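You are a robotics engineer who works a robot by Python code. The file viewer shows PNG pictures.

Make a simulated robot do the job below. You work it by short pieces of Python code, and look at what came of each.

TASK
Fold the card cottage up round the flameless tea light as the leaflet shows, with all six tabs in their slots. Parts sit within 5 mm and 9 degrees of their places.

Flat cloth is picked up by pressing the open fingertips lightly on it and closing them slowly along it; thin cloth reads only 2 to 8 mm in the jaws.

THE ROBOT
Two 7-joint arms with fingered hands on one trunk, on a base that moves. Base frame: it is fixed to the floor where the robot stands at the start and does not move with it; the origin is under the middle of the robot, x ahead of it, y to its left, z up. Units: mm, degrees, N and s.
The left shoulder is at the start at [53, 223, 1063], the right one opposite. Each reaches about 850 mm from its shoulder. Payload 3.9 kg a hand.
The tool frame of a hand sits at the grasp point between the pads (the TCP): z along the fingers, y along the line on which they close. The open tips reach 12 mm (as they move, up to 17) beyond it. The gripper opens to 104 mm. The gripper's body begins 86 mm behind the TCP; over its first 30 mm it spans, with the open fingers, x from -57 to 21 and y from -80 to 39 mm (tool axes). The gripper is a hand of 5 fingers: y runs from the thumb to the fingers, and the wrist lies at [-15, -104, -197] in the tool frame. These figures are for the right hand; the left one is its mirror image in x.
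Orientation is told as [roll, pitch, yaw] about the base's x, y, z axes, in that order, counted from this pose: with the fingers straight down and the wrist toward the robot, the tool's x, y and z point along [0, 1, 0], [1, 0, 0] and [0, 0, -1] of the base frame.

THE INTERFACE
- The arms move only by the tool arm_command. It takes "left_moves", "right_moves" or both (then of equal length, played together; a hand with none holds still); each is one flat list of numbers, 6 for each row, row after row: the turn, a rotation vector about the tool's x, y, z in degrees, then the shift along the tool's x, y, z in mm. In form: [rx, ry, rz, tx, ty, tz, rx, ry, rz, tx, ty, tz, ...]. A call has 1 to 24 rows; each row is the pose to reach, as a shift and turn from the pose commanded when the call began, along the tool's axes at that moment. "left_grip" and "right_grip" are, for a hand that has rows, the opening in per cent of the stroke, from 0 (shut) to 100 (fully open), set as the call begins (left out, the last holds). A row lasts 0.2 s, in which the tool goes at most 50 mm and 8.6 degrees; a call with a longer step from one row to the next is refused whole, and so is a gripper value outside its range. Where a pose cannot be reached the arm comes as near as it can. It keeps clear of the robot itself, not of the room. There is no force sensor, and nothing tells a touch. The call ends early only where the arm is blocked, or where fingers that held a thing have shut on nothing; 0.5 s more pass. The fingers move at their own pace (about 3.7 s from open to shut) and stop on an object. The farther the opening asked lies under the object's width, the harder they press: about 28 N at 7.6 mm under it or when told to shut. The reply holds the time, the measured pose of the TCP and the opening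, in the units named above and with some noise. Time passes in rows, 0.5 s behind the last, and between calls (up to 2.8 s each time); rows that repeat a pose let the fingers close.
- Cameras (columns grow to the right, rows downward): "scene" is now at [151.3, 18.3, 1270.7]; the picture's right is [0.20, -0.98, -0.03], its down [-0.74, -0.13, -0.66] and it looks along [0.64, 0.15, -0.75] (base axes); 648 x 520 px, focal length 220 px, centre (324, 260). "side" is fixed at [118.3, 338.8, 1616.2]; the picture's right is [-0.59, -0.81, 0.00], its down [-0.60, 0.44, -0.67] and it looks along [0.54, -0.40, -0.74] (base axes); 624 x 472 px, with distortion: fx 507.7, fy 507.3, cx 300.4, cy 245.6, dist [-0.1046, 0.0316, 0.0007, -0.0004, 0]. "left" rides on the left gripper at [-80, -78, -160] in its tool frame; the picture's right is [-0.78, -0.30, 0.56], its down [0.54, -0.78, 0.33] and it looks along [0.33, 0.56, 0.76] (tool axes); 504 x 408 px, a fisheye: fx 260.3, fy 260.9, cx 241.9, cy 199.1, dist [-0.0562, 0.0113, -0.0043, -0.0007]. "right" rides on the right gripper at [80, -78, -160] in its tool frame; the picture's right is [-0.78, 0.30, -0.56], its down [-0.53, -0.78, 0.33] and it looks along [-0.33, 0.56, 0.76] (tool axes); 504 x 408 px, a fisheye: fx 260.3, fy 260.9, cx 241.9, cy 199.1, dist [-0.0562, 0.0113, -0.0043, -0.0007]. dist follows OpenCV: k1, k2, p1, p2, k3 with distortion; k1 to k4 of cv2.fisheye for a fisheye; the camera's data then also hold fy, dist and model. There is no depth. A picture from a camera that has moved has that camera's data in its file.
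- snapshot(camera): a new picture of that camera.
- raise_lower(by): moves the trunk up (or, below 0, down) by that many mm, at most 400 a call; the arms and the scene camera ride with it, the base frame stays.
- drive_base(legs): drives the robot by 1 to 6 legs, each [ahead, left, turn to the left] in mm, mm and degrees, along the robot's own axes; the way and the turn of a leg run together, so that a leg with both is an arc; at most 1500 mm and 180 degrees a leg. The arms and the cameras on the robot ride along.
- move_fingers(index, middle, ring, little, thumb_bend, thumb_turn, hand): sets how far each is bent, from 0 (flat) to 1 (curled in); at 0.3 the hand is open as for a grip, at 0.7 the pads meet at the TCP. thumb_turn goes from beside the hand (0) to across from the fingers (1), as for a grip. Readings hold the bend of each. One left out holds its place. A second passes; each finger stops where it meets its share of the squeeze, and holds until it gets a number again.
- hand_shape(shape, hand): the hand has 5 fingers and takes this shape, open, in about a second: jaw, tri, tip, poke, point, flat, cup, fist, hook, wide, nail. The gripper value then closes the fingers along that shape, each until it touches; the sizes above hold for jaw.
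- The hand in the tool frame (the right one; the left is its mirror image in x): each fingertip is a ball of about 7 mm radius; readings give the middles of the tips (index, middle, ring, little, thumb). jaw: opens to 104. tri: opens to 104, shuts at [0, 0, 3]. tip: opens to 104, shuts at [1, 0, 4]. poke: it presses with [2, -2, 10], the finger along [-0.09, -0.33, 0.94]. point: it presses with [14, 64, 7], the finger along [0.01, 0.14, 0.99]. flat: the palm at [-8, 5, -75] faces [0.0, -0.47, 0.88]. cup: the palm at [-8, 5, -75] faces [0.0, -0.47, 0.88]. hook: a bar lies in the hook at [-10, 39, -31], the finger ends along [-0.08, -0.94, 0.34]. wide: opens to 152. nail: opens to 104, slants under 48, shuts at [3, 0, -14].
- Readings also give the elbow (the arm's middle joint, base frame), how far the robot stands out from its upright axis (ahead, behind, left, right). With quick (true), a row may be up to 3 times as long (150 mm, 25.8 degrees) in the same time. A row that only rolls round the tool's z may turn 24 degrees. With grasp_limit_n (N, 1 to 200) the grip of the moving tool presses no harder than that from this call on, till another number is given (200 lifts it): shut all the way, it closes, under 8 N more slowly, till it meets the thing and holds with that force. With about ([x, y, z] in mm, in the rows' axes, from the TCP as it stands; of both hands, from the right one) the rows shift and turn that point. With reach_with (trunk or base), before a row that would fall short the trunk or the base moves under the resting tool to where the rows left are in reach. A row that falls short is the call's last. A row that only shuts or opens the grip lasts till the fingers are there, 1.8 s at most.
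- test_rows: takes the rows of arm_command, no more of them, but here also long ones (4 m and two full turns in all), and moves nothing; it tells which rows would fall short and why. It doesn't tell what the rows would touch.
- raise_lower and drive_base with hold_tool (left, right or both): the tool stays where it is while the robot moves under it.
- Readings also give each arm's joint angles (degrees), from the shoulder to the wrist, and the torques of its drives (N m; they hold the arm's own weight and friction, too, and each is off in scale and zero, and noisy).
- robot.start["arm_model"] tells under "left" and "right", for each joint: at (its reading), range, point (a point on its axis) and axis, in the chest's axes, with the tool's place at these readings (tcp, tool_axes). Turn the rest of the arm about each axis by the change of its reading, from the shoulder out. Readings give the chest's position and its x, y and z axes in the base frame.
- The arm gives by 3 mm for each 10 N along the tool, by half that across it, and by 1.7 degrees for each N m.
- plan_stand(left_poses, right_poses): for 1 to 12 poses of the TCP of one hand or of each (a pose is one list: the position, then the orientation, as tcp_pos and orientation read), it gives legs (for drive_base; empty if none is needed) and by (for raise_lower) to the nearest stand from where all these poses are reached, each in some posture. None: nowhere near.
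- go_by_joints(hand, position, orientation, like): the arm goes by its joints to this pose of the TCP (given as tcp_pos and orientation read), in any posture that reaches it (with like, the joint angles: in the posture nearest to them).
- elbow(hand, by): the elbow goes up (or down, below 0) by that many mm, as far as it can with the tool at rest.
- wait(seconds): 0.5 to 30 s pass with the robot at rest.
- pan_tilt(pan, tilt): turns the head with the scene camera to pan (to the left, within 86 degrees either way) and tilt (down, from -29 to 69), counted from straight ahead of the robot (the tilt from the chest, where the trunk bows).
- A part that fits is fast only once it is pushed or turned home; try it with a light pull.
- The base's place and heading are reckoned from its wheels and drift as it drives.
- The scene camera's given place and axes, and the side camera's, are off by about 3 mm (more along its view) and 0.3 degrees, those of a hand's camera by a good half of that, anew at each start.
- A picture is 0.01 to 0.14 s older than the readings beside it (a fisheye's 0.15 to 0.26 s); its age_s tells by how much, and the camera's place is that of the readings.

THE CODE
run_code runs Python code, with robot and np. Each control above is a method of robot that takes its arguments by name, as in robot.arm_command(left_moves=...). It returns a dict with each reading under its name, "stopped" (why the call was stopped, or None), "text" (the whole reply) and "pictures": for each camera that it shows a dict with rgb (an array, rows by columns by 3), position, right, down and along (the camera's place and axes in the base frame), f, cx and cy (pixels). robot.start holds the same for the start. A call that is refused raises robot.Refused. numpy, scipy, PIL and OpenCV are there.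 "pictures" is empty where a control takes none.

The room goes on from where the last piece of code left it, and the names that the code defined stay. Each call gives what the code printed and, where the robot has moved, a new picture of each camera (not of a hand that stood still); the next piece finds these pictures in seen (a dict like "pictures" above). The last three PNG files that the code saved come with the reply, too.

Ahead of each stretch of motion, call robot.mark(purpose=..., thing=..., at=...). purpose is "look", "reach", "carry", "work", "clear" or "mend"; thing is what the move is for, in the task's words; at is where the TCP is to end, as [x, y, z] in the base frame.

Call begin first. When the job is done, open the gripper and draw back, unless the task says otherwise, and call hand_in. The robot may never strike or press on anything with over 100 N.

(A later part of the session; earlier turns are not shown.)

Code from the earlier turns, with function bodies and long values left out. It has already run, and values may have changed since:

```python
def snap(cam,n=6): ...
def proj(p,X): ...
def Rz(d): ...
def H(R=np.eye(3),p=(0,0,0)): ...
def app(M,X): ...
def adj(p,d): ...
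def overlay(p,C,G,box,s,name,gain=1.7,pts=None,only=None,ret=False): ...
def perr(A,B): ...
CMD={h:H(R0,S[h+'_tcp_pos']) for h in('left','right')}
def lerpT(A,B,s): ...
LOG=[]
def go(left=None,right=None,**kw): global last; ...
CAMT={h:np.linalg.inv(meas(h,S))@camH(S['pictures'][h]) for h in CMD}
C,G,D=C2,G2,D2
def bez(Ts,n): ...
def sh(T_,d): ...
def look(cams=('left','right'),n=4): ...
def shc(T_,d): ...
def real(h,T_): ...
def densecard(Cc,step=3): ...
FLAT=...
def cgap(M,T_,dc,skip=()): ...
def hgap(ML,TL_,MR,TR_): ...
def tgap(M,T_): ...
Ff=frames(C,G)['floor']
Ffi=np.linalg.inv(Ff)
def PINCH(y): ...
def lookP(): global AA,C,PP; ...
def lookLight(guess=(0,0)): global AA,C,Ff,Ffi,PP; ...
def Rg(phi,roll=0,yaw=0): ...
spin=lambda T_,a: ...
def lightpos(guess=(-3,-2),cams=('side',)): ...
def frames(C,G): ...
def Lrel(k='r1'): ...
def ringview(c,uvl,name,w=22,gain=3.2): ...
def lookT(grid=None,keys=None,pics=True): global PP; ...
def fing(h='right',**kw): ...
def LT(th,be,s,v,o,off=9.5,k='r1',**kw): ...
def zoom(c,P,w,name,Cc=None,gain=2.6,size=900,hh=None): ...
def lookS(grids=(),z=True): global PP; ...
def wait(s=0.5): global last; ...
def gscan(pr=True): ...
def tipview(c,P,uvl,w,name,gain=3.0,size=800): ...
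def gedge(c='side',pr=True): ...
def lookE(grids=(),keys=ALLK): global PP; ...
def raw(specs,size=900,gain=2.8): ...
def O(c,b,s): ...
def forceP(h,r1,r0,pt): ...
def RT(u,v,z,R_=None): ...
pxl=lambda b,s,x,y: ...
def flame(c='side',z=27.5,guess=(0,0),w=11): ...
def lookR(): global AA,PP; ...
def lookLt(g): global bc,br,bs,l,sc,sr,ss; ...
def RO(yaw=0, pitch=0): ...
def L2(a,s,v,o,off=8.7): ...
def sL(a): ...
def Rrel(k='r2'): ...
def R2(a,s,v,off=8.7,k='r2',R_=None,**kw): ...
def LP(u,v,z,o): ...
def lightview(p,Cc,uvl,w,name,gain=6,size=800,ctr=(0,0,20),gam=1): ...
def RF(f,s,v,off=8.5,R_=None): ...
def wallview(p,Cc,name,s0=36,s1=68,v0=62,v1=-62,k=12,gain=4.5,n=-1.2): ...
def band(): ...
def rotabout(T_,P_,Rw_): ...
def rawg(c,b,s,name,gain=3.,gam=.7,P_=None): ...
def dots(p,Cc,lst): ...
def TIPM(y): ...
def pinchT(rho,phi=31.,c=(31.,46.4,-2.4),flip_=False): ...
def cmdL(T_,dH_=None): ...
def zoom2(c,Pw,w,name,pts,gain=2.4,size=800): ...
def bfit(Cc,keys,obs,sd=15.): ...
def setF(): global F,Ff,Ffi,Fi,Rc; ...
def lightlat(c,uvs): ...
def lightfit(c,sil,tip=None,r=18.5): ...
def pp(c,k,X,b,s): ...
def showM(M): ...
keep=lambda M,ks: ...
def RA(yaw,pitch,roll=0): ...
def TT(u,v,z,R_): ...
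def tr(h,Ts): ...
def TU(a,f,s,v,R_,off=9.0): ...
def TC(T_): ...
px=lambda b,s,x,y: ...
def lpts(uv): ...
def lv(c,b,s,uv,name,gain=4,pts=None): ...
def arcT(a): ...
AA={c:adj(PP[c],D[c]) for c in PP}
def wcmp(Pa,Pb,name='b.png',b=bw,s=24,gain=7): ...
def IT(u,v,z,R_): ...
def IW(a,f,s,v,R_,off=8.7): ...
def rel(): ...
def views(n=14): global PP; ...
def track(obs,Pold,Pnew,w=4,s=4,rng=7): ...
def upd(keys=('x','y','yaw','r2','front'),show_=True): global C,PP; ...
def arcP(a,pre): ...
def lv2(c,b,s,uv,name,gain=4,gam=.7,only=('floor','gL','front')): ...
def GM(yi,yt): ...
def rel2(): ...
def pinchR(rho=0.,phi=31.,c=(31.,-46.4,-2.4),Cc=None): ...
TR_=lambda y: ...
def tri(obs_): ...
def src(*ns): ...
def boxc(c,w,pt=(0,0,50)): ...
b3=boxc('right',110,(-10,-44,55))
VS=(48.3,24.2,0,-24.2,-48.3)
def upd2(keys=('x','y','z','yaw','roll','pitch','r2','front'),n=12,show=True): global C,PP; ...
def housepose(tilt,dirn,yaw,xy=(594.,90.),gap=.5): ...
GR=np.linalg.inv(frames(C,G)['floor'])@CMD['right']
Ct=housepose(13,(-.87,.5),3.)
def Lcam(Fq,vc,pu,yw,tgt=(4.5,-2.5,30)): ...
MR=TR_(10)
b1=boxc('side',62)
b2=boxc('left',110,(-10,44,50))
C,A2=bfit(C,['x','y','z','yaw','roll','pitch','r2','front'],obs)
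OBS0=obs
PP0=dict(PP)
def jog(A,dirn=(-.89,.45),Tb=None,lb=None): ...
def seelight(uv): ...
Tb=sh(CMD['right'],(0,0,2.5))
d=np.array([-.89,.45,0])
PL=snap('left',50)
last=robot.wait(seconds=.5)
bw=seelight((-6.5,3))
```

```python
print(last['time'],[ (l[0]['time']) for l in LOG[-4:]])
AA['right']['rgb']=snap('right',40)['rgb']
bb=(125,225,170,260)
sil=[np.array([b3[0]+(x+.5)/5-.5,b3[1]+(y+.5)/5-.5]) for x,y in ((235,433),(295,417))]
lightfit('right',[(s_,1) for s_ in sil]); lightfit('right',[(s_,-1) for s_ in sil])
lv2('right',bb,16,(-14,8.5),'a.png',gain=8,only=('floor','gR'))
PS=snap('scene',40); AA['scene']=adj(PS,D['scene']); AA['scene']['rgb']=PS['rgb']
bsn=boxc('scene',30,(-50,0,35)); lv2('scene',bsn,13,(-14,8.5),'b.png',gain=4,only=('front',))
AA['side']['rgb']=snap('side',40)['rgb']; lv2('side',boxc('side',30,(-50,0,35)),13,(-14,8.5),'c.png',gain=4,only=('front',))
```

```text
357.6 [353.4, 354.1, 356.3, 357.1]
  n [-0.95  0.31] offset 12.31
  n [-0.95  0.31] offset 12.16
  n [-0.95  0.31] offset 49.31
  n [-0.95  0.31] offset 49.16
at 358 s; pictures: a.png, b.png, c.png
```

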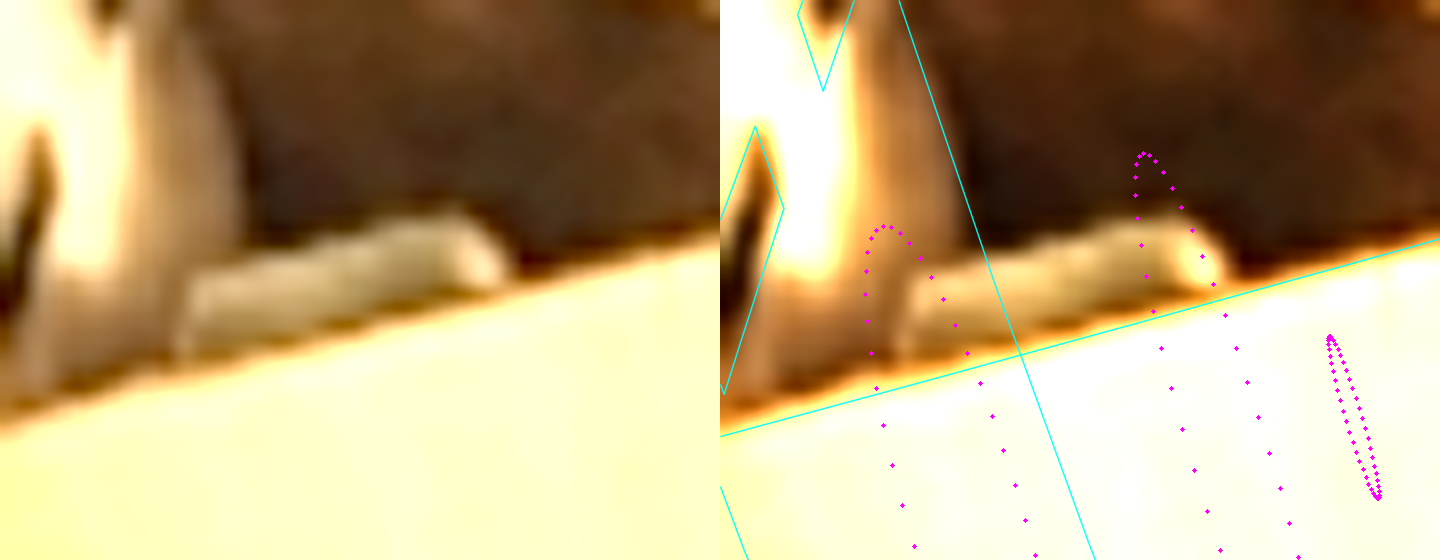

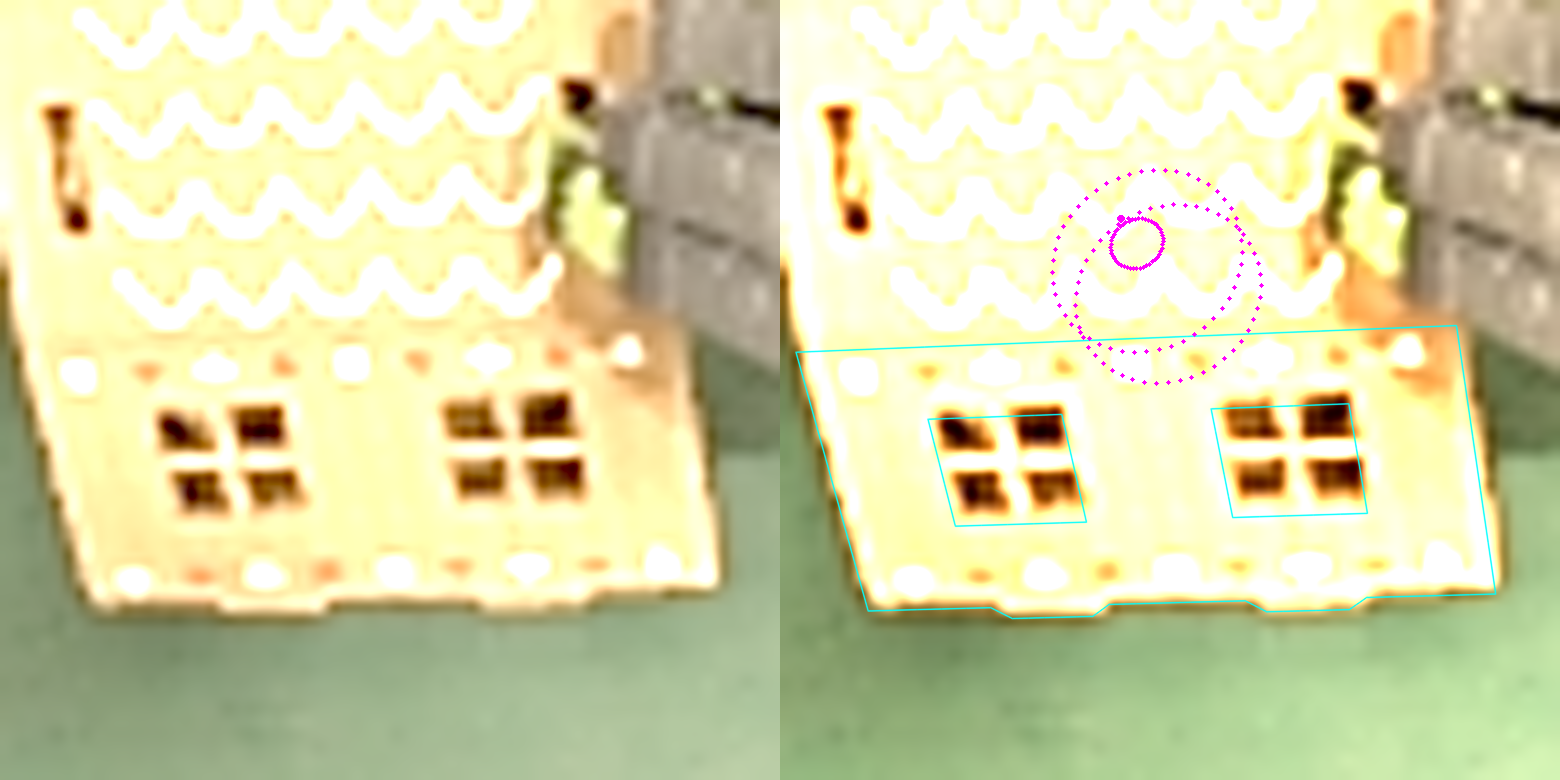

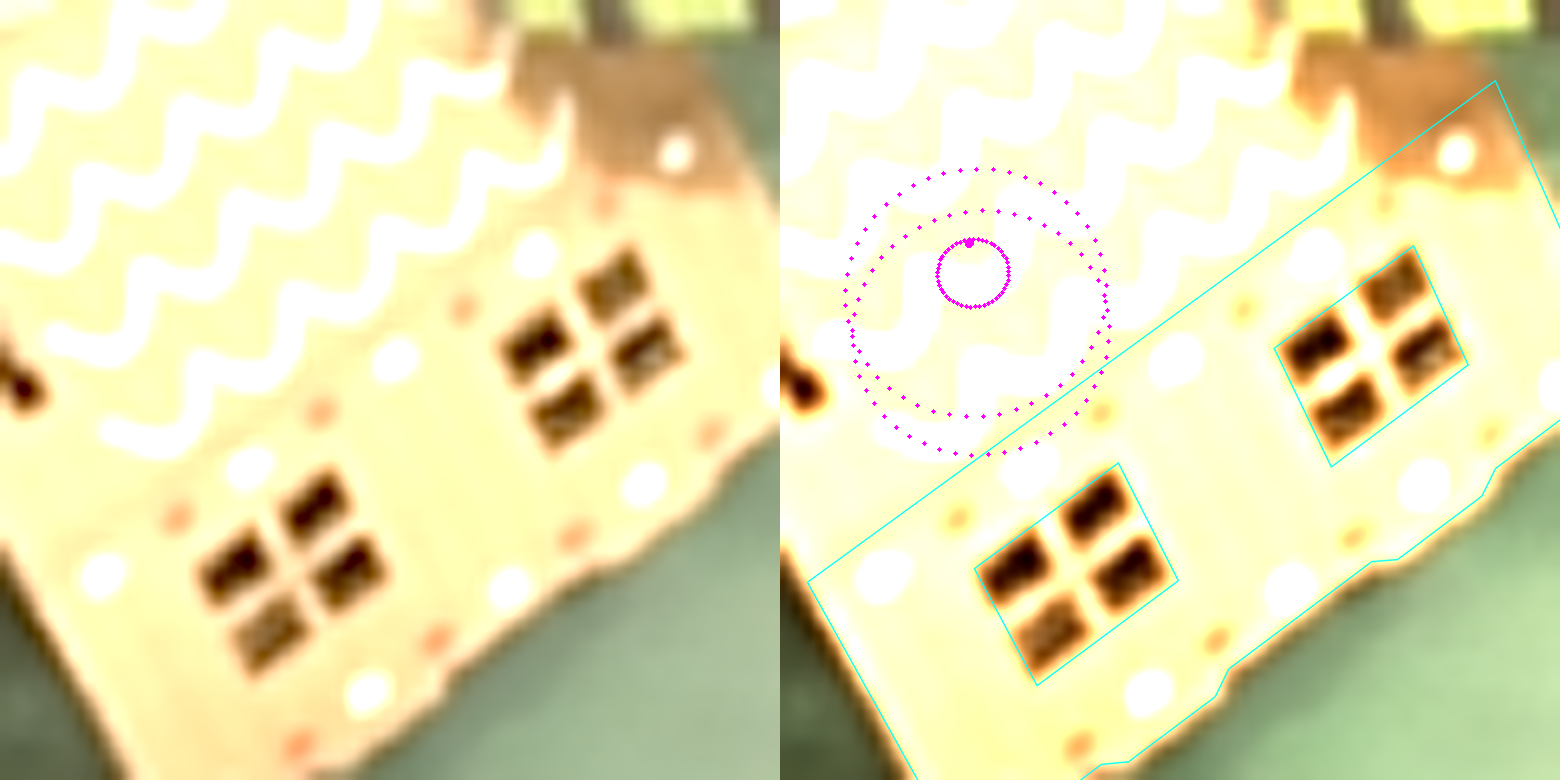

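```python
from scipy.optimize import brentq
def slide(A,th,phi,wn,ze,stair=False,ret=False):
    dt=.001; tt=np.arange(0,1.5,dt); tq=np.ceil(tt/.1)*.1 if stair else tt
    aim=np.interp(tq,[0,.2,.4,9],[0,A,0,0]); x=v=0; s=w=0; mu=np.tan(np.radians(phi)); c,sn=np.cos(np.radians(th)),np.sin(np.radians(th)); H_=[]
    for a_ in aim:
        acc=wn*wn*(a_-x)-2*ze*wn*v; v+=acc*dt; x+=v*dt
        ft=9810*sn-acc*c; N=9810*c+acc*sn; w2=w+ft*dt; w=np.sign(w2)*max(0,abs(w2)-mu*N*dt); s+=w*dt; H_.append((x,s))
    return np.array(H_) if ret else s
for wn,ze,st in ((12,1,False),(16,1,False),(22,1,False),(35,1,False),(16,.7,False),(22,.7,False),(16,1,True),(25,1,True),(18,.45,False)):
    ph=brentq(lambda p:slide(20,13,p,wn,ze,st)-22.4,13.1,30); H_=slide(20,13,ph,wn,ze,st,True); k=H_[:,0].argmax(); k+=np.argmax(H_[k:,0]<4)
    print(wn,ze,st,'phi',round(ph,1),'s at x=4:',H_[k,1].round(1),[round(slide(A,13,ph,wn,ze,st),1) for A in (10,12,13,14,15,16)],'th+.4',round(slide(14.5,13.4,ph,wn,ze,st),1))
def housepose2(tilt,dirn,yaw,P,xy=(594.,90.),gap=3.):
    d=np.array(dirn,float); d/=np.linalg.norm(d)
    Cn=dict(C,yaw=yaw,pitch=tilt*d[0],roll=-tilt*d[1],x=xy[0],y=xy[1],z=785.57)
    Fq=frames(Cn,G)['floor']; p0=app(H(Rz(yaw),(xy[0],xy[1],785.57)),P)+[0,0,gap]
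    dd=p0-app(Fq,P); Cn['x']+=dd[0]; Cn['y']+=dd[1]; Cn['z']+=dd[2]; return Cn
GR2=np.linalg.inv(frames(C,G)['floor'])@CMD['right']; print(perr(GR2,GR))
Cb=housepose2(13,(.85,-.53),0.,(46,-57.5,0),xy=(572,95),gap=4); Fb=frames(Cb,G)['floor']; TRb=Fb@lerpT(GR,GR2,.5)
print(TRb[:3,3].round(1),app(TRb,[80,-78,-160]).round(),app(TRb,[-15,-104,-197]).round(),tgap(MR,TRb),tr('right',[TRb]))
```

```text
12 1 False phi 13.9 s at x=4: 18.6 [np.float64(5.0), np.float64(7.8), np.float64(9.4), np.float64(11.0), np.float64(12.7), np.float64(14.5)] th+.4 19.7
16 1 False phi 14.5 s at x=4: 19.7 [np.float64(4.7), np.float64(7.7), np.float64(9.3), np.float64(10.9), np.float64(12.7), np.float64(14.5)] th+.4 16.2
22 1 False phi 15.1 s at x=4: 20.4 [np.float64(4.6), np.float64(7.6), np.float64(9.2), np.float64(10.9), np.float64(12.7), np.float64(14.5)] th+.4 14.7
35 1 False phi 16.0 s at x=4: 20.7 [np.float64(4.4), np.float64(7.5), np.float64(9.2), np.float64(11.0), np.float64(12.8), np.float64(14.6)] th+.4 13.9
16 0.7 False phi 15.4 s at x=4: 20.1 [np.float64(3.7), np.float64(6.8), np.float64(8.5), np.float64(10.3), np.float64(12.1), np.float64(14.1)] th+.4 14.1
22 0.7 False phi 16.1 s at x=4: 20.5 [np.float64(3.8), np.float64(6.9), np.float64(8.6), np.float64(10.4), np.float64(12.3), np.float64(14.2)] th+.4 13.5
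16 1 True phi 14.7 s at x=4: 20.3 [np.float64(4.9), np.float64(7.6), np.float64(9.2), np.float64(10.8), np.float64(12.5), np.float64(14.4)] th+.4 15.4
25 1 True phi 16.1 s at x=4: 21.3 [np.float64(3.4), np.float64(6.2), np.float64(7.9), np.float64(9.7), np.float64(11.7), np.float64(13.7)] th+.4 13.1
18 0.45 False phi 17.4 s at x=4: 20.2 [np.float64(2.4), np.float64(5.5), np.float64(7.3), np.float64(9.2), np.float64(11.2), np.float64(13.3)] th+.4 12.0
[ 0.22  0.81 -0.91  0.5  -0.11 -0.1 ]
[566.1  36.6 883. ] [ 476. -133.  846.] [ 556. -186.  889.] (46, 'wrist0', 64, 'wrist0') every row is in reach
right fingertips at the last pose, as now bent (base frame): [[563.0, 45.0, 889.0], [556.0, -15.0, 910.0], [568.0, -24.0, 919.0], [577.0, -30.0, 926.0], [571.0, 34.0, 877.0]]
at 358 s; pictures: scene, side
```

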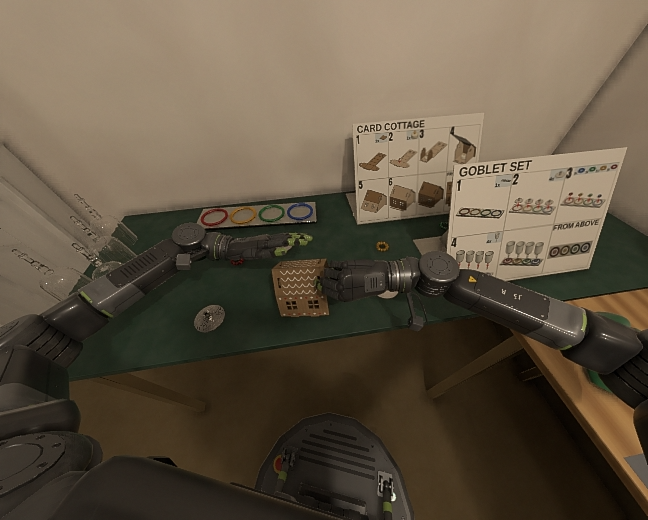

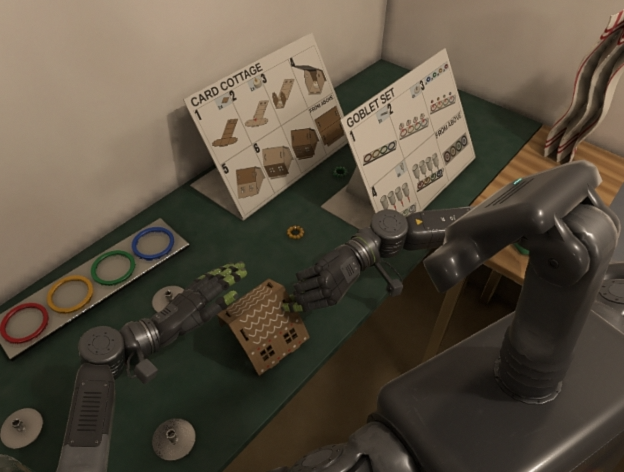

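```python
Cl=dict(C)
Cb=housepose2(11.5,(.85,-.53),0.,(46,-57.5,0),xy=(578,93),gap=4.5); Fb=frames(Cb,G)['floor']; TRb=Fb@lerpT(GR,GR2,.5)
dcs=[densecard({k:Cl[k]*(1-s)+Cb[k]*s for k in Cl}) for s in (0,.33,.66,1)]
for vc in (180,195):
  for pu,yw in ((0,5),(5,10),(10,10),(5,18),(12,18)):
    T_,cam=Lcam(Fb,vc,pu,yw,tgt=(-4.5,2,31))
    g=[cgap(FLAT,real('left',lerpT(CMD['left'],T_,s)),dc)[0] for s,dc in zip((0,.33,.66,1),dcs)]
    Hc=real('left',T_)@CAMT['left']; pc=app(np.linalg.inv(Hc),app(Fb,[0,45,65.3]))
    print(vc,pu,yw,cam.round(),g,hgap(FLAT,real('left',T_),MR,TRb),np.degrees(np.arctan2(pc[:2],pc[2])).round(),tr('left',[T_])[:40].replace('\n',' '))
```

```text
180 0 5 [ 14. 180. 178.] [23.7, 22.2, 22.4, 24.9] (64, 'idx0', 'ring0') [15.  2.] every row is in reach left fingertips at
180 5 10 [ 14. 180. 178.] [23.7, 26.6, 31.8, 41.1] (76, 'thumb0', 'ring1') [19.  7.] every row is in reach left fingertips at
180 10 10 [ 14. 180. 178.] [23.7, 29.1, 38.0, 50.2] (74, 'idx0', 'lit1') [21. 12.] every row is in reach left fingertips at
180 5 18 [ 14. 180. 178.] [23.7, 29.6, 38.2, 53.1] (98, 'thumb0', 'ring1') [25.  8.] every row is in reach left fingertips at
180 12 18 [ 14. 180. 178.] [23.7, 34.1, 46.4, 64.6] (98, 'thumb0', 'lit1') [27. 14.] every row is in reach left fingertips at
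195 0 5 [ 16. 195. 190.] [23.7, 27.2, 32.0, 36.4] (72, 'idx0', 'ring1') [15.  2.] every row is in reach left fingertips at
195 5 10 [ 16. 195. 190.] [23.7, 31.5, 41.8, 54.5] (84, 'idx0', 'lit1') [19.  7.] every row is in reach left fingertips at
195 10 10 [ 16. 195. 190.] [23.7, 33.8, 47.1, 62.3] (83, 'idx0', 'lit1') [21. 12.] every row is in reach left fingertips at
195 5 18 [ 16. 195. 190.] [23.7, 35.1, 48.1, 66.4] (110, 'thumb0', 'ring1') [25.  8.] every row is in reach left fingertips at
195 12 18 [ 16. 195. 190.] [23.7, 38.9, 56.9, 79.3] (112, 'thumb0', 'lit1') [27. 14.] every row is in reach left fingertips at
at 358 s; pictures: scene, side
```

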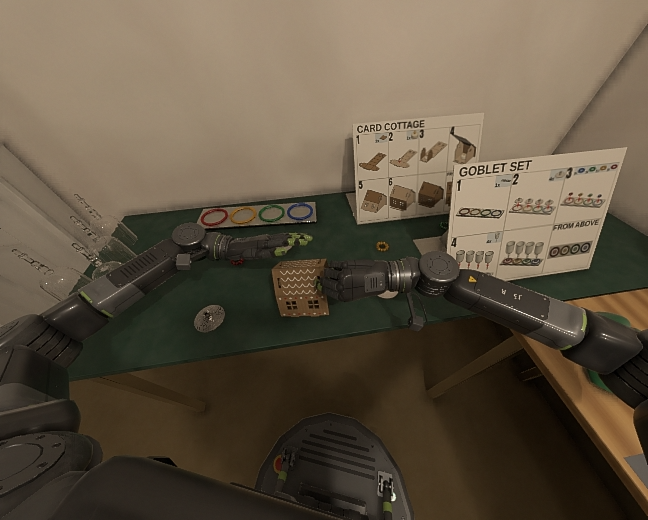

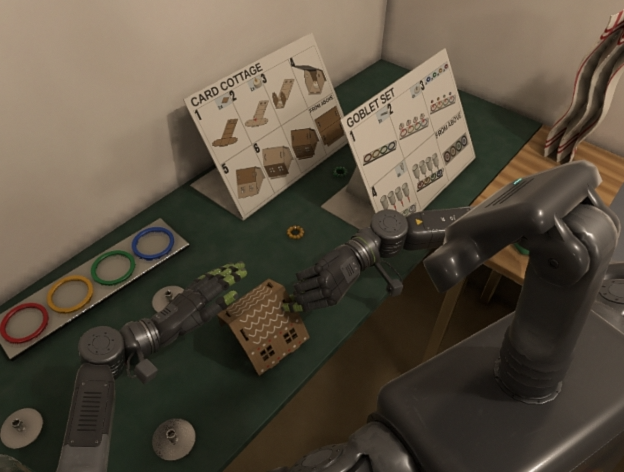

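```python
TLb,cam=Lcam(Fb,180,5,10,tgt=(-4.5,2,31))
robot.mark(purpose='mend',thing='tea light in the card cottage',at=TRb[:3,3].round().tolist())
go(left=bez([CMD['left'],TLb],10),right=bez([CMD['right'],TRb],10))
C=dict(Cb); setF()
PP=look(('left','right','side'),20)
for c in ('left','right','side'): AA[c]=adj(PP[c],D[c])
b1=boxc('side',62); b2=boxc('left',110,(-10,44,50)); print(b1,b2)
rawg('side',b1,8,'a.png',gain=1.7,gam=.8); rawg('left',b2,5,'b.png',gain=2.6,gam=.7); rawg('right',b3,5,'c.png',gain=3.5,gam=.7)
```

```text
t 359.9 stopped None
left tcp [654.1, 117.3, 851.8] [-30.2, -21.3, -74.8] err [-1.85 -2.56  3.06 -0.24 -0.32  0.15] open 0.2
   q [66.9, 46.5, -54.1, 75.2, 129.2, -77.1, -46.7] tau [16.27, 4.79, 6.25, 2.96, 1.16, 0.31, -0.16]
   bend [0.0, 0.0, 0.0, 0.0, 0.7, 0.0] tips [[-10.9, 95.7, -25.4], [10.8, 106.8, -18.6], [33.1, 97.9, -24.4], [54.6, 74.8, -36.5], [-40.8, 55.9, -46.8]]
right tcp [570.5, 36.0, 883.0] [-52.8, -48.7, 129.1] err [ 0.46  0.25  0.68  0.12 -0.05  0.01] open 2.2
   q [63.1, 35.0, -73.1, 98.9, -15.7, 37.5, 46.9] tau [10.77, 1.0, 6.01, 2.41, 0.4, 0.46, 0.12]
   bend [0.67, 1.0, 1.0, 1.0, 0.69, 1.0] tips [[1.5, 10.6, 3.8], [-8.6, -2.3, -58.6], [-25.1, -3.6, -65.3], [-37.1, -5.1, -70.1], [0.0, -7.5, 1.8]]
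(197, 260, 321, 384) (252, 153, 472, 373)
at 360 s; pictures: scene, right, left, side, a.png, b.png, c.png
```

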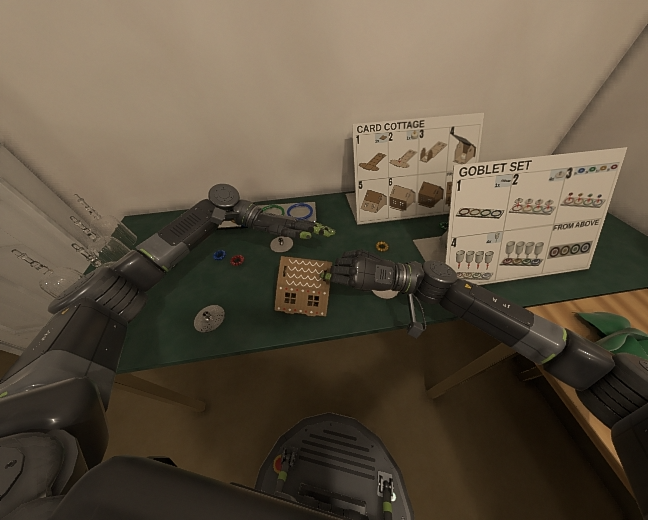

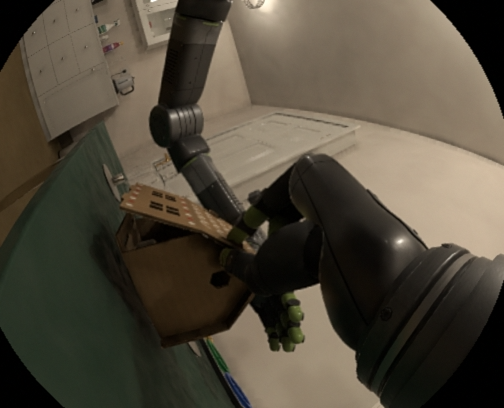

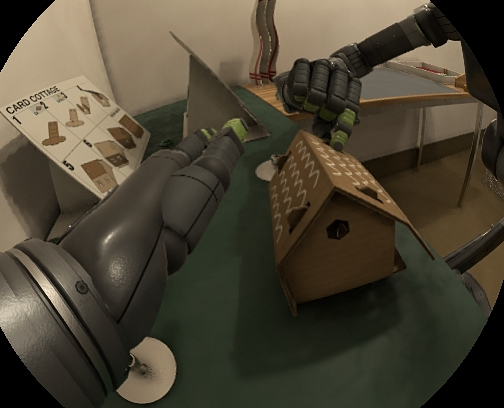

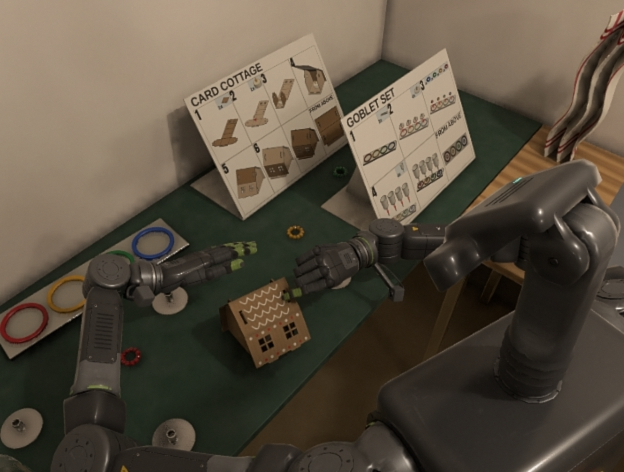

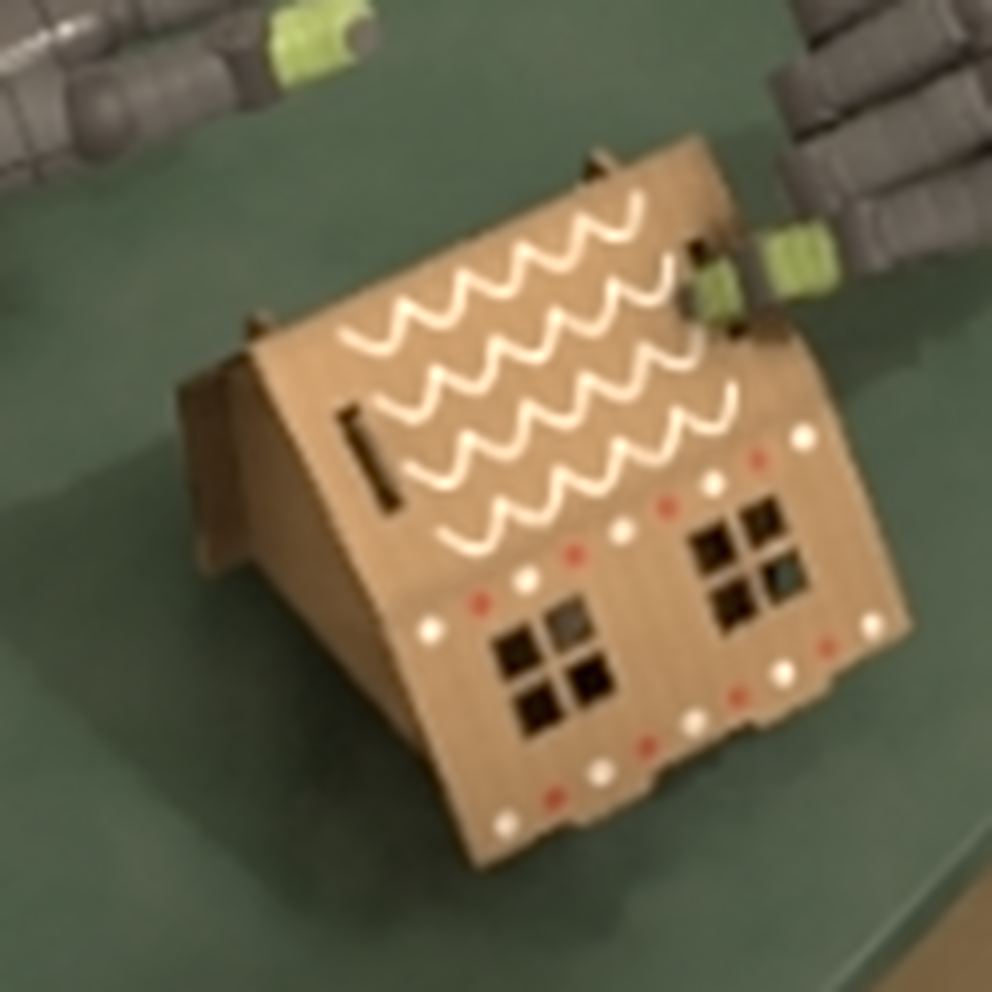

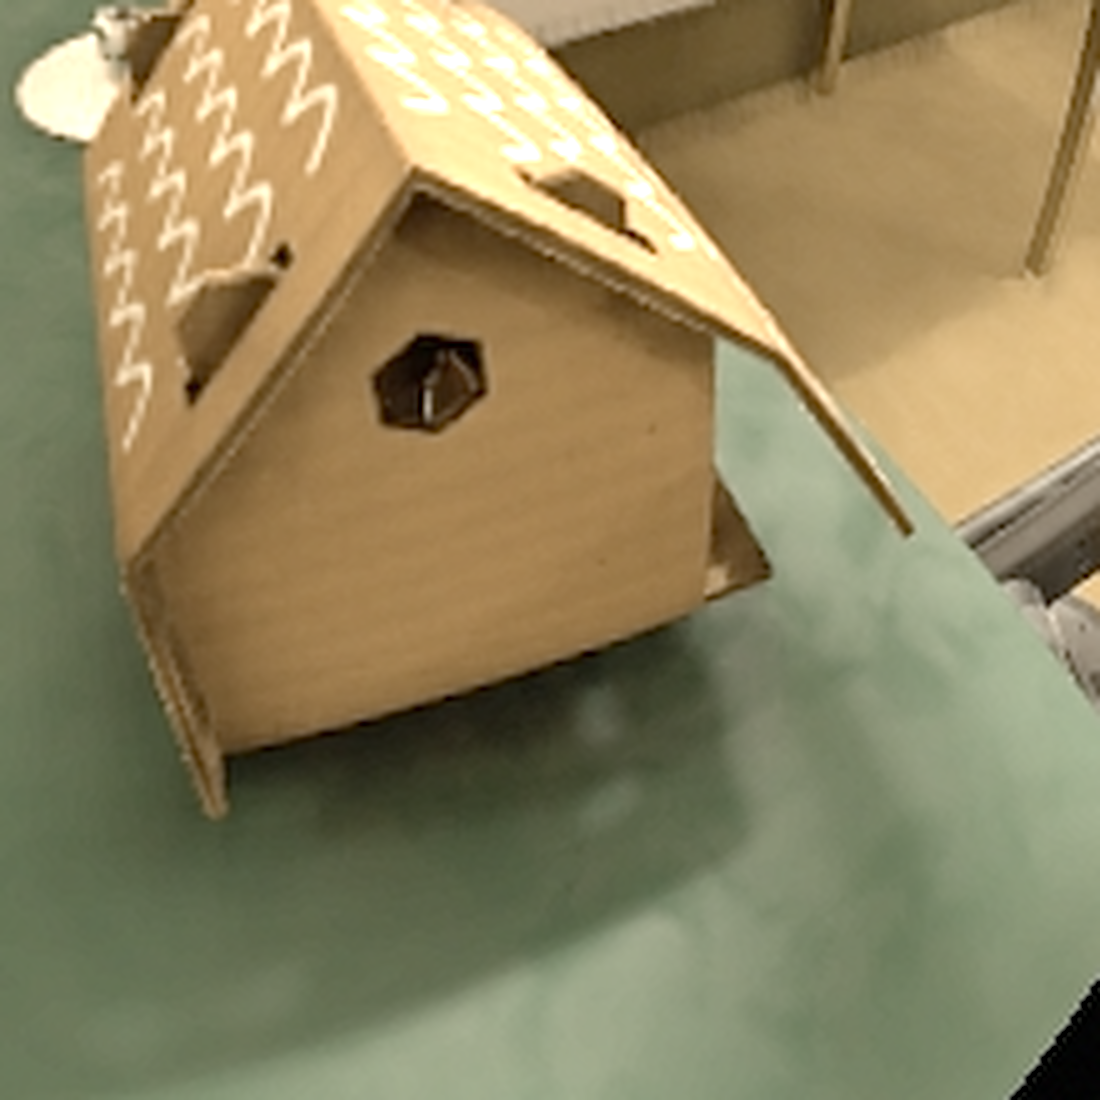

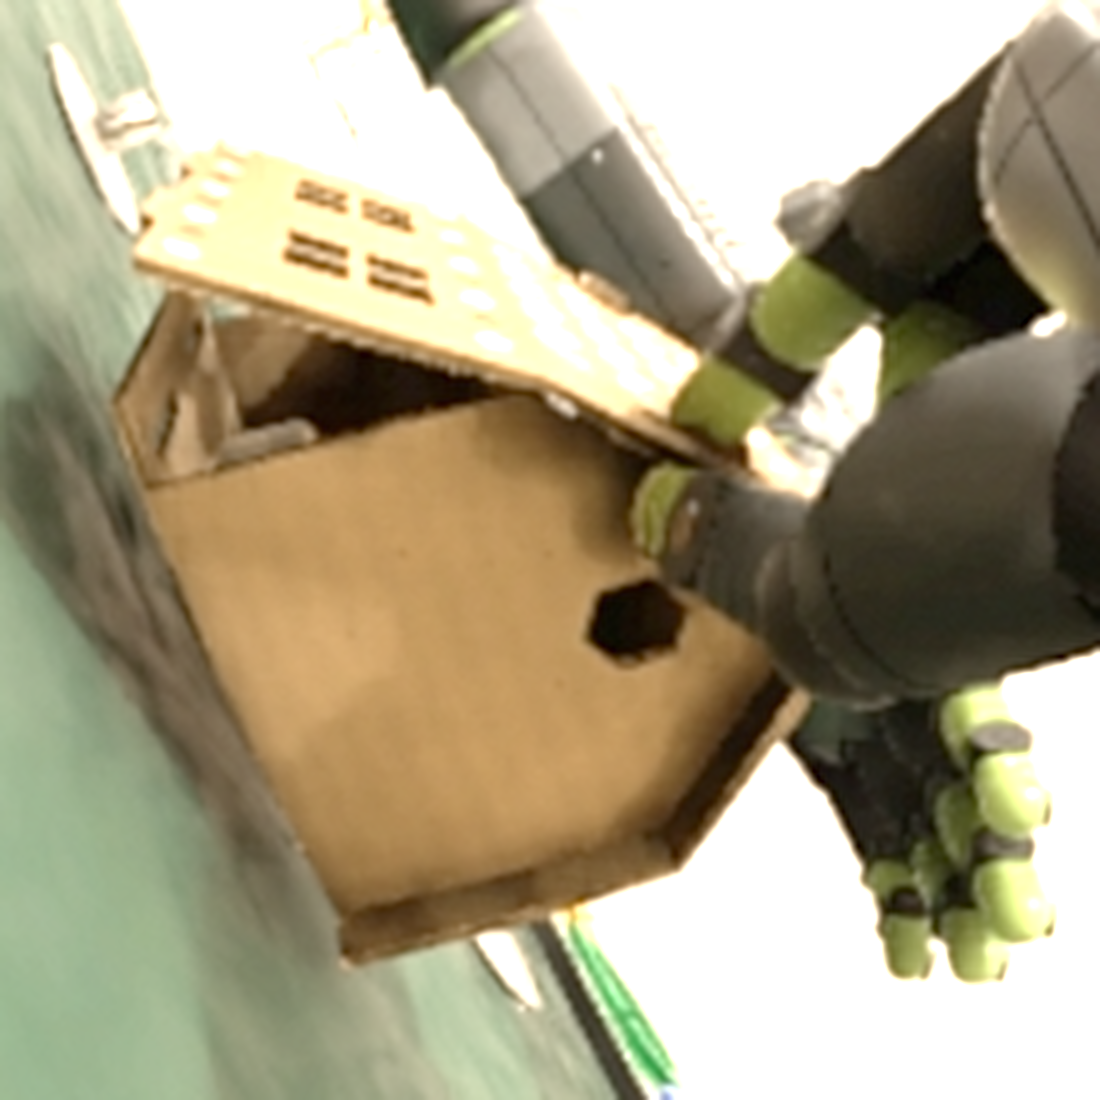

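```python
OBS_A,PP_A,C_A=OBS0,PP0,dict(Ct)
PP['left']=snap('left',50)
os_=O('side',b1,8); ol=O('left',b2,5); or_=O('right',b3,5)
obs=[os_('front',[6.7,v,-1.2],*p) for v,p in zip(VS,[(430,629),(526,579),(622,530),(714,484),(803,437)])]
obs+=[os_('front',[52.8,v,-1.2],*p) for v,p in zip(VS,[(506,824),(601,773),(694,722),(783,673),(871,625)])]
obs+=[os_('r2',[0,57.5,-1.2],252,350),os_('r2',[0,-57.5,-1.2],698,135),os_('r1',[0,57.5,-1.2],178,388),os_('back',[0,57.5,0],207,577)]
obs+=[ol('gL',[65.3,0,-1.2],430,384),ol('r1',[62.3,57.5,-0.],414,174),ol('front',[58.6,57.5,0],911,535),ol('floor',[-56.5,44.2,1.2],771,571),ol('back',[0,57.5,0],219,818),ol('r2',[62.3,57.5,0],779,357),ol('r1',[0,57.5,0],127,582)]
obs+=[or_('gR',[65.3,0,-1.2],635,623),or_('front',[58.6,-57.5,0],132,270),or_('front',[52.8,-48.3,-1.2],182,246),or_('front',[6.7,-48.3,-1.2],494,340),or_('floor',[-56.5,-44.2,0],118,399),or_('back',[0,-57.5,0],342,956)]
C,A2=bfit(C,['x','y','z','yaw','roll','pitch','r2','front'],obs); setF(); AA.update(A2)
OBS0=obs; PP0=dict(PP); OBS_B,PP_B,C_B=obs,dict(PP),dict(C)
print(app(Ff,np.array([[-56.5,-44,-1.2],[-56.5,44,-1.2],[46,-57,0],[46,57,0]]))[:,2]-784.4, app(Ffi,np.array(AA['left']['position'])))
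u=proj(AA['left'],app(frames(C,G)['gL'],[65.3,0,0])); bw=(int(u[0])-16,int(u[1])-16,int(u[0])+16,int(u[1])+16)
lv2('left',bw,24,(-10.7,6.7),'a.png',gain=7,gam=.65,only=('gL',))
overlay(AA['left'],C,G,b2,5,'b.png',2.8)
```

```text
{'x': 579.3, 'y': 93.6, 'z': 804.1, 'yaw': 0.7, 'roll': 5.9, 'pitch': 9.5, 'r2': 87.7, 'front': 15.6} [ 0.3  0.1  0.2  0.1 -0.   0.1 -0.1 -0.2 -0.1 -0.1  0.1 -0.1 -0.  -0.2 -0.2 -0.2 -0.1 -0.3 -0.2 -0.3  0.2  0.4  0.3  0.6 -0.6 -0.3 -0.2 -0.   0.9  1.5 -0.5
  0.1 -0.1 -0.   0.4 -0.2  0.4  0.4 -0.4 -0.4 -0.4 -1.3 -0.8 -1.1  0.  -1.2  0.3  1.2  0.5  0.6 -0.9 -0.1  0.7  0.3]
[23.33 32.3   6.25 17.85] [ 21.14 173.46 174.05]
at 360 s; pictures: a.png, b.png
```

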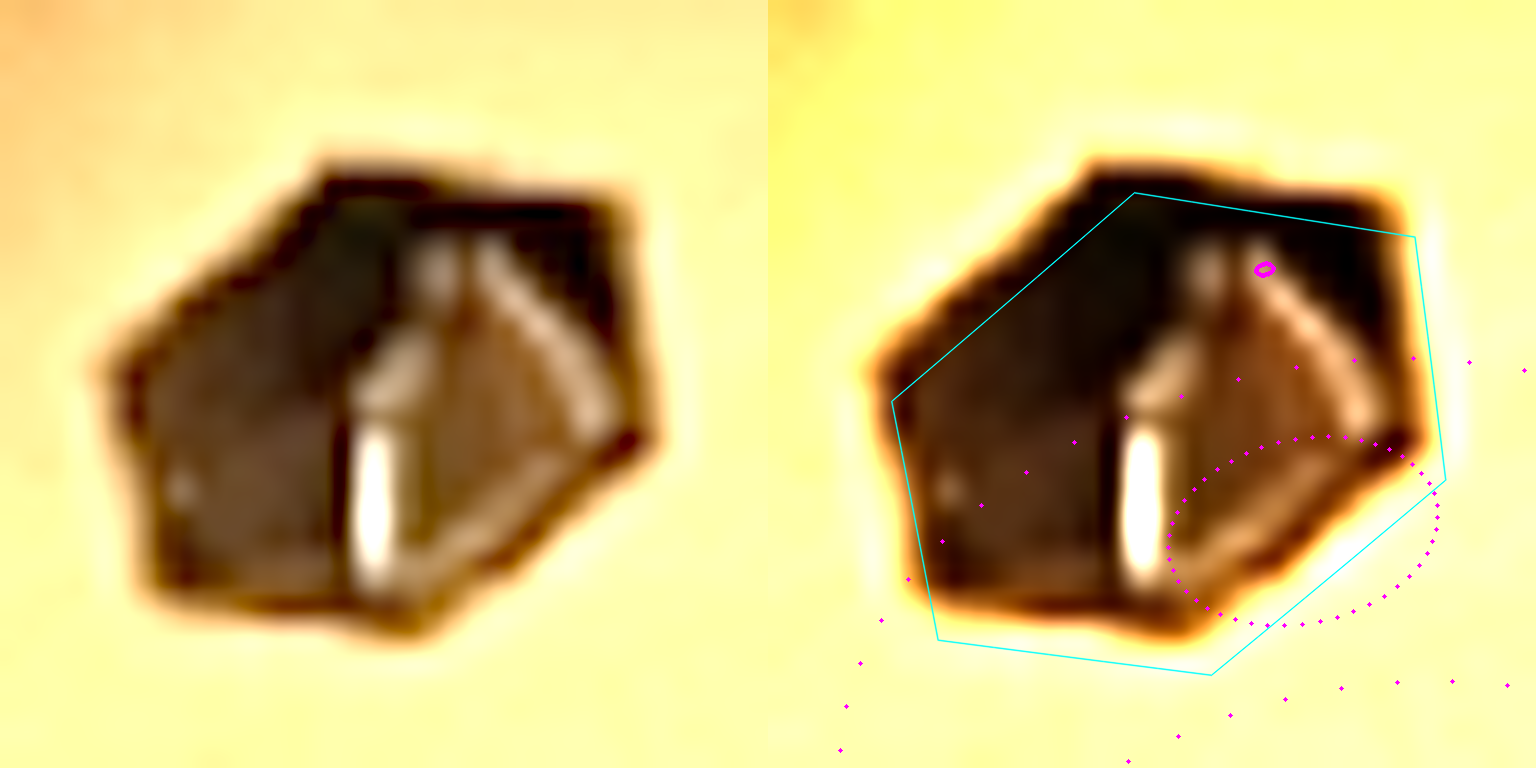

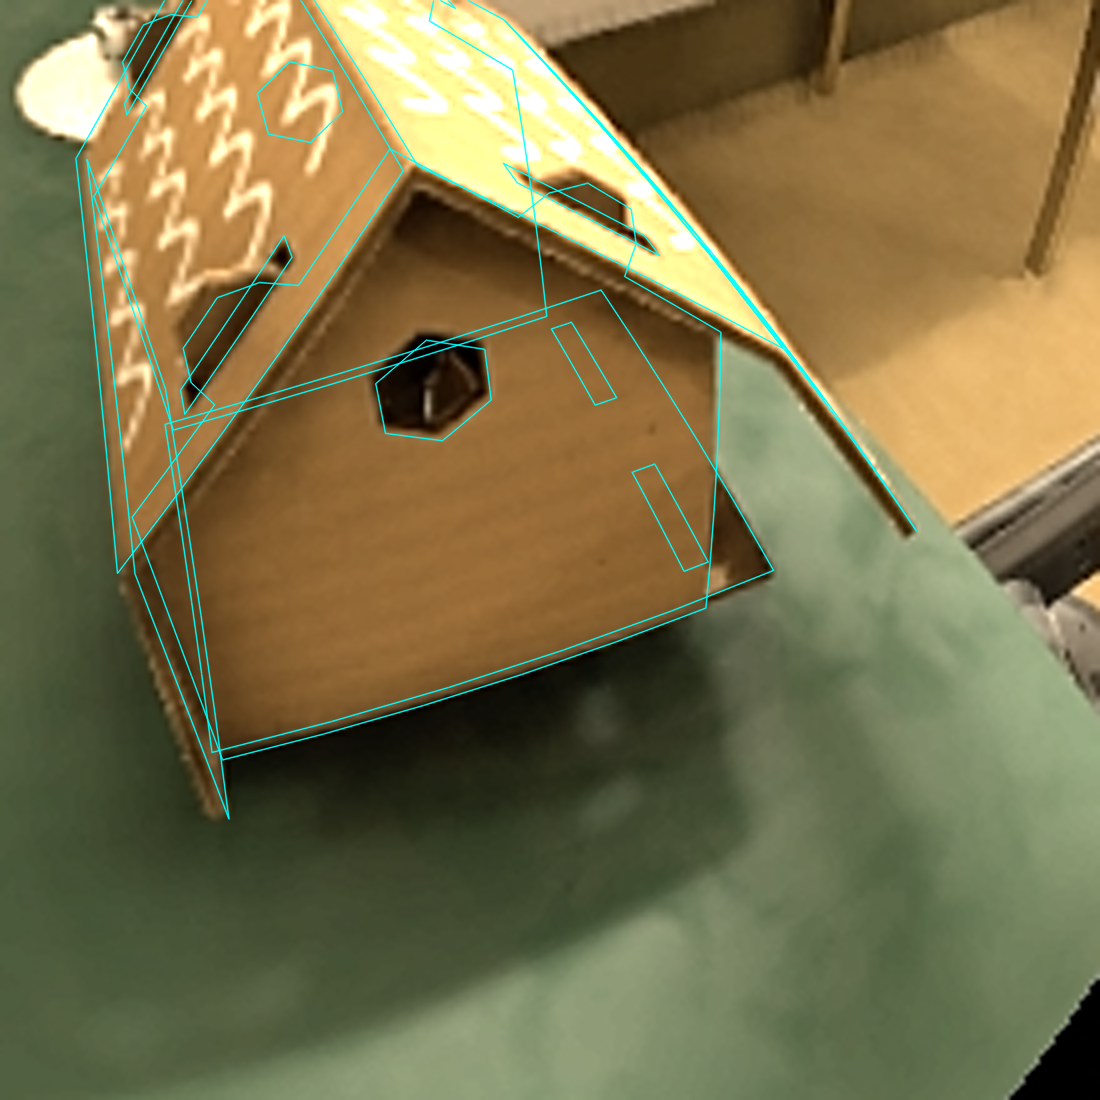

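```python
MOD=[]
for wn,ze,st in ((12,1,False),(16,1,False),(22,1,False),(35,1,False),(16,.7,False),(22,.7,False),(25,1,True),(18,.45,False),(12,.6,False)):
    ph=brentq(lambda p:slide(20,13.1,p,wn,ze,st)-22.4,13.2,30); MOD.append((ph,wn,ze,st))
    print(wn,ze,st,round(ph,1),[round(float(slide(A,11.2,ph,wn,ze,st)),1) for A in (16,18,20,22,24)])
```

```text
12 1 False 14.0 [0.9, 2.2, 3.7, 5.5, 7.6]
16 1 False 14.6 [2.7, 4.7, 7.0, 9.5, 12.2]
22 1 False 15.2 [4.7, 7.2, 10.0, 13.0, 16.2]
35 1 False 16.1 [6.7, 9.7, 12.9, 16.3, 19.8]
16 0.7 False 15.5 [4.1, 6.8, 9.7, 12.9, 16.4]
22 0.7 False 16.2 [5.9, 8.9, 12.1, 15.7, 19.3]
25 1 True 16.2 [5.4, 7.8, 11.1, 14.6, 18.3]
18 0.45 False 17.5 [5.8, 9.1, 12.8, 16.9, 21.2]
12 0.6 False 15.1 [2.6, 4.8, 7.5, 10.4, 13.6]
at 360 s; pictures: none, as the robot has not moved
```

```python
Tb=CMD['right'].copy(); d=np.array([.87,-.49,0])
go(right=[shc(Tb,d*19.3),Tb,Tb])
bw=seelight((0,0)); lv2('left',bw,25,(0,0),'a.png',gain=7,gam=.65,only=('gL',)); rawg('right',b3,5,'c.png',gain=3.5,gam=.7)
```

```text
t 360.7 stopped None
left tcp [653.0, 119.4, 852.3] [-30.2, -21.3, -74.7] err [-2.95 -0.46  3.56 -0.24 -0.32  0.25] open 0.2
   q [66.9, 46.5, -54.1, 75.2, 129.2, -77.1, -46.7] tau [17.46, 3.78, 6.22, 2.34, 1.15, 0.15, -0.17]
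   bend [0.0, 0.0, 0.0, 0.0, 0.7, 0.0] tips [[-10.9, 95.7, -25.4], [10.8, 106.8, -18.6], [33.1, 97.9, -24.4], [54.6, 74.8, -36.5], [-40.8, 55.9, -46.8]]
right tcp [570.5, 35.1, 880.9] [-52.9, -48.6, 129.1] err [ 0.46 -0.65 -1.42  0.09 -0.17 -0.07] open 2.2
   q [63.0, 35.1, -73.0, 98.9, -15.8, 37.6, 46.9] tau [10.84, 0.49, 5.95, 2.34, 0.39, 0.44, 0.1]
   bend [0.67, 1.0, 1.0, 1.0, 0.69, 1.0] tips [[1.5, 10.6, 3.8], [-8.6, -2.3, -58.6], [-25.1, -3.6, -65.3], [-37.1, -5.1, -70.1], [0.0, -7.5, 1.8]]
24 pts, max 1.3 {'x': 578.5, 'y': 92.2, 'z': 803.4, 'yaw': 0.4, 'roll': 5.8, 'pitch': 10.5, 'r2': 87.2, 'front': 16.0}
at 361 s; pictures: scene, side, a.png, c.png
```

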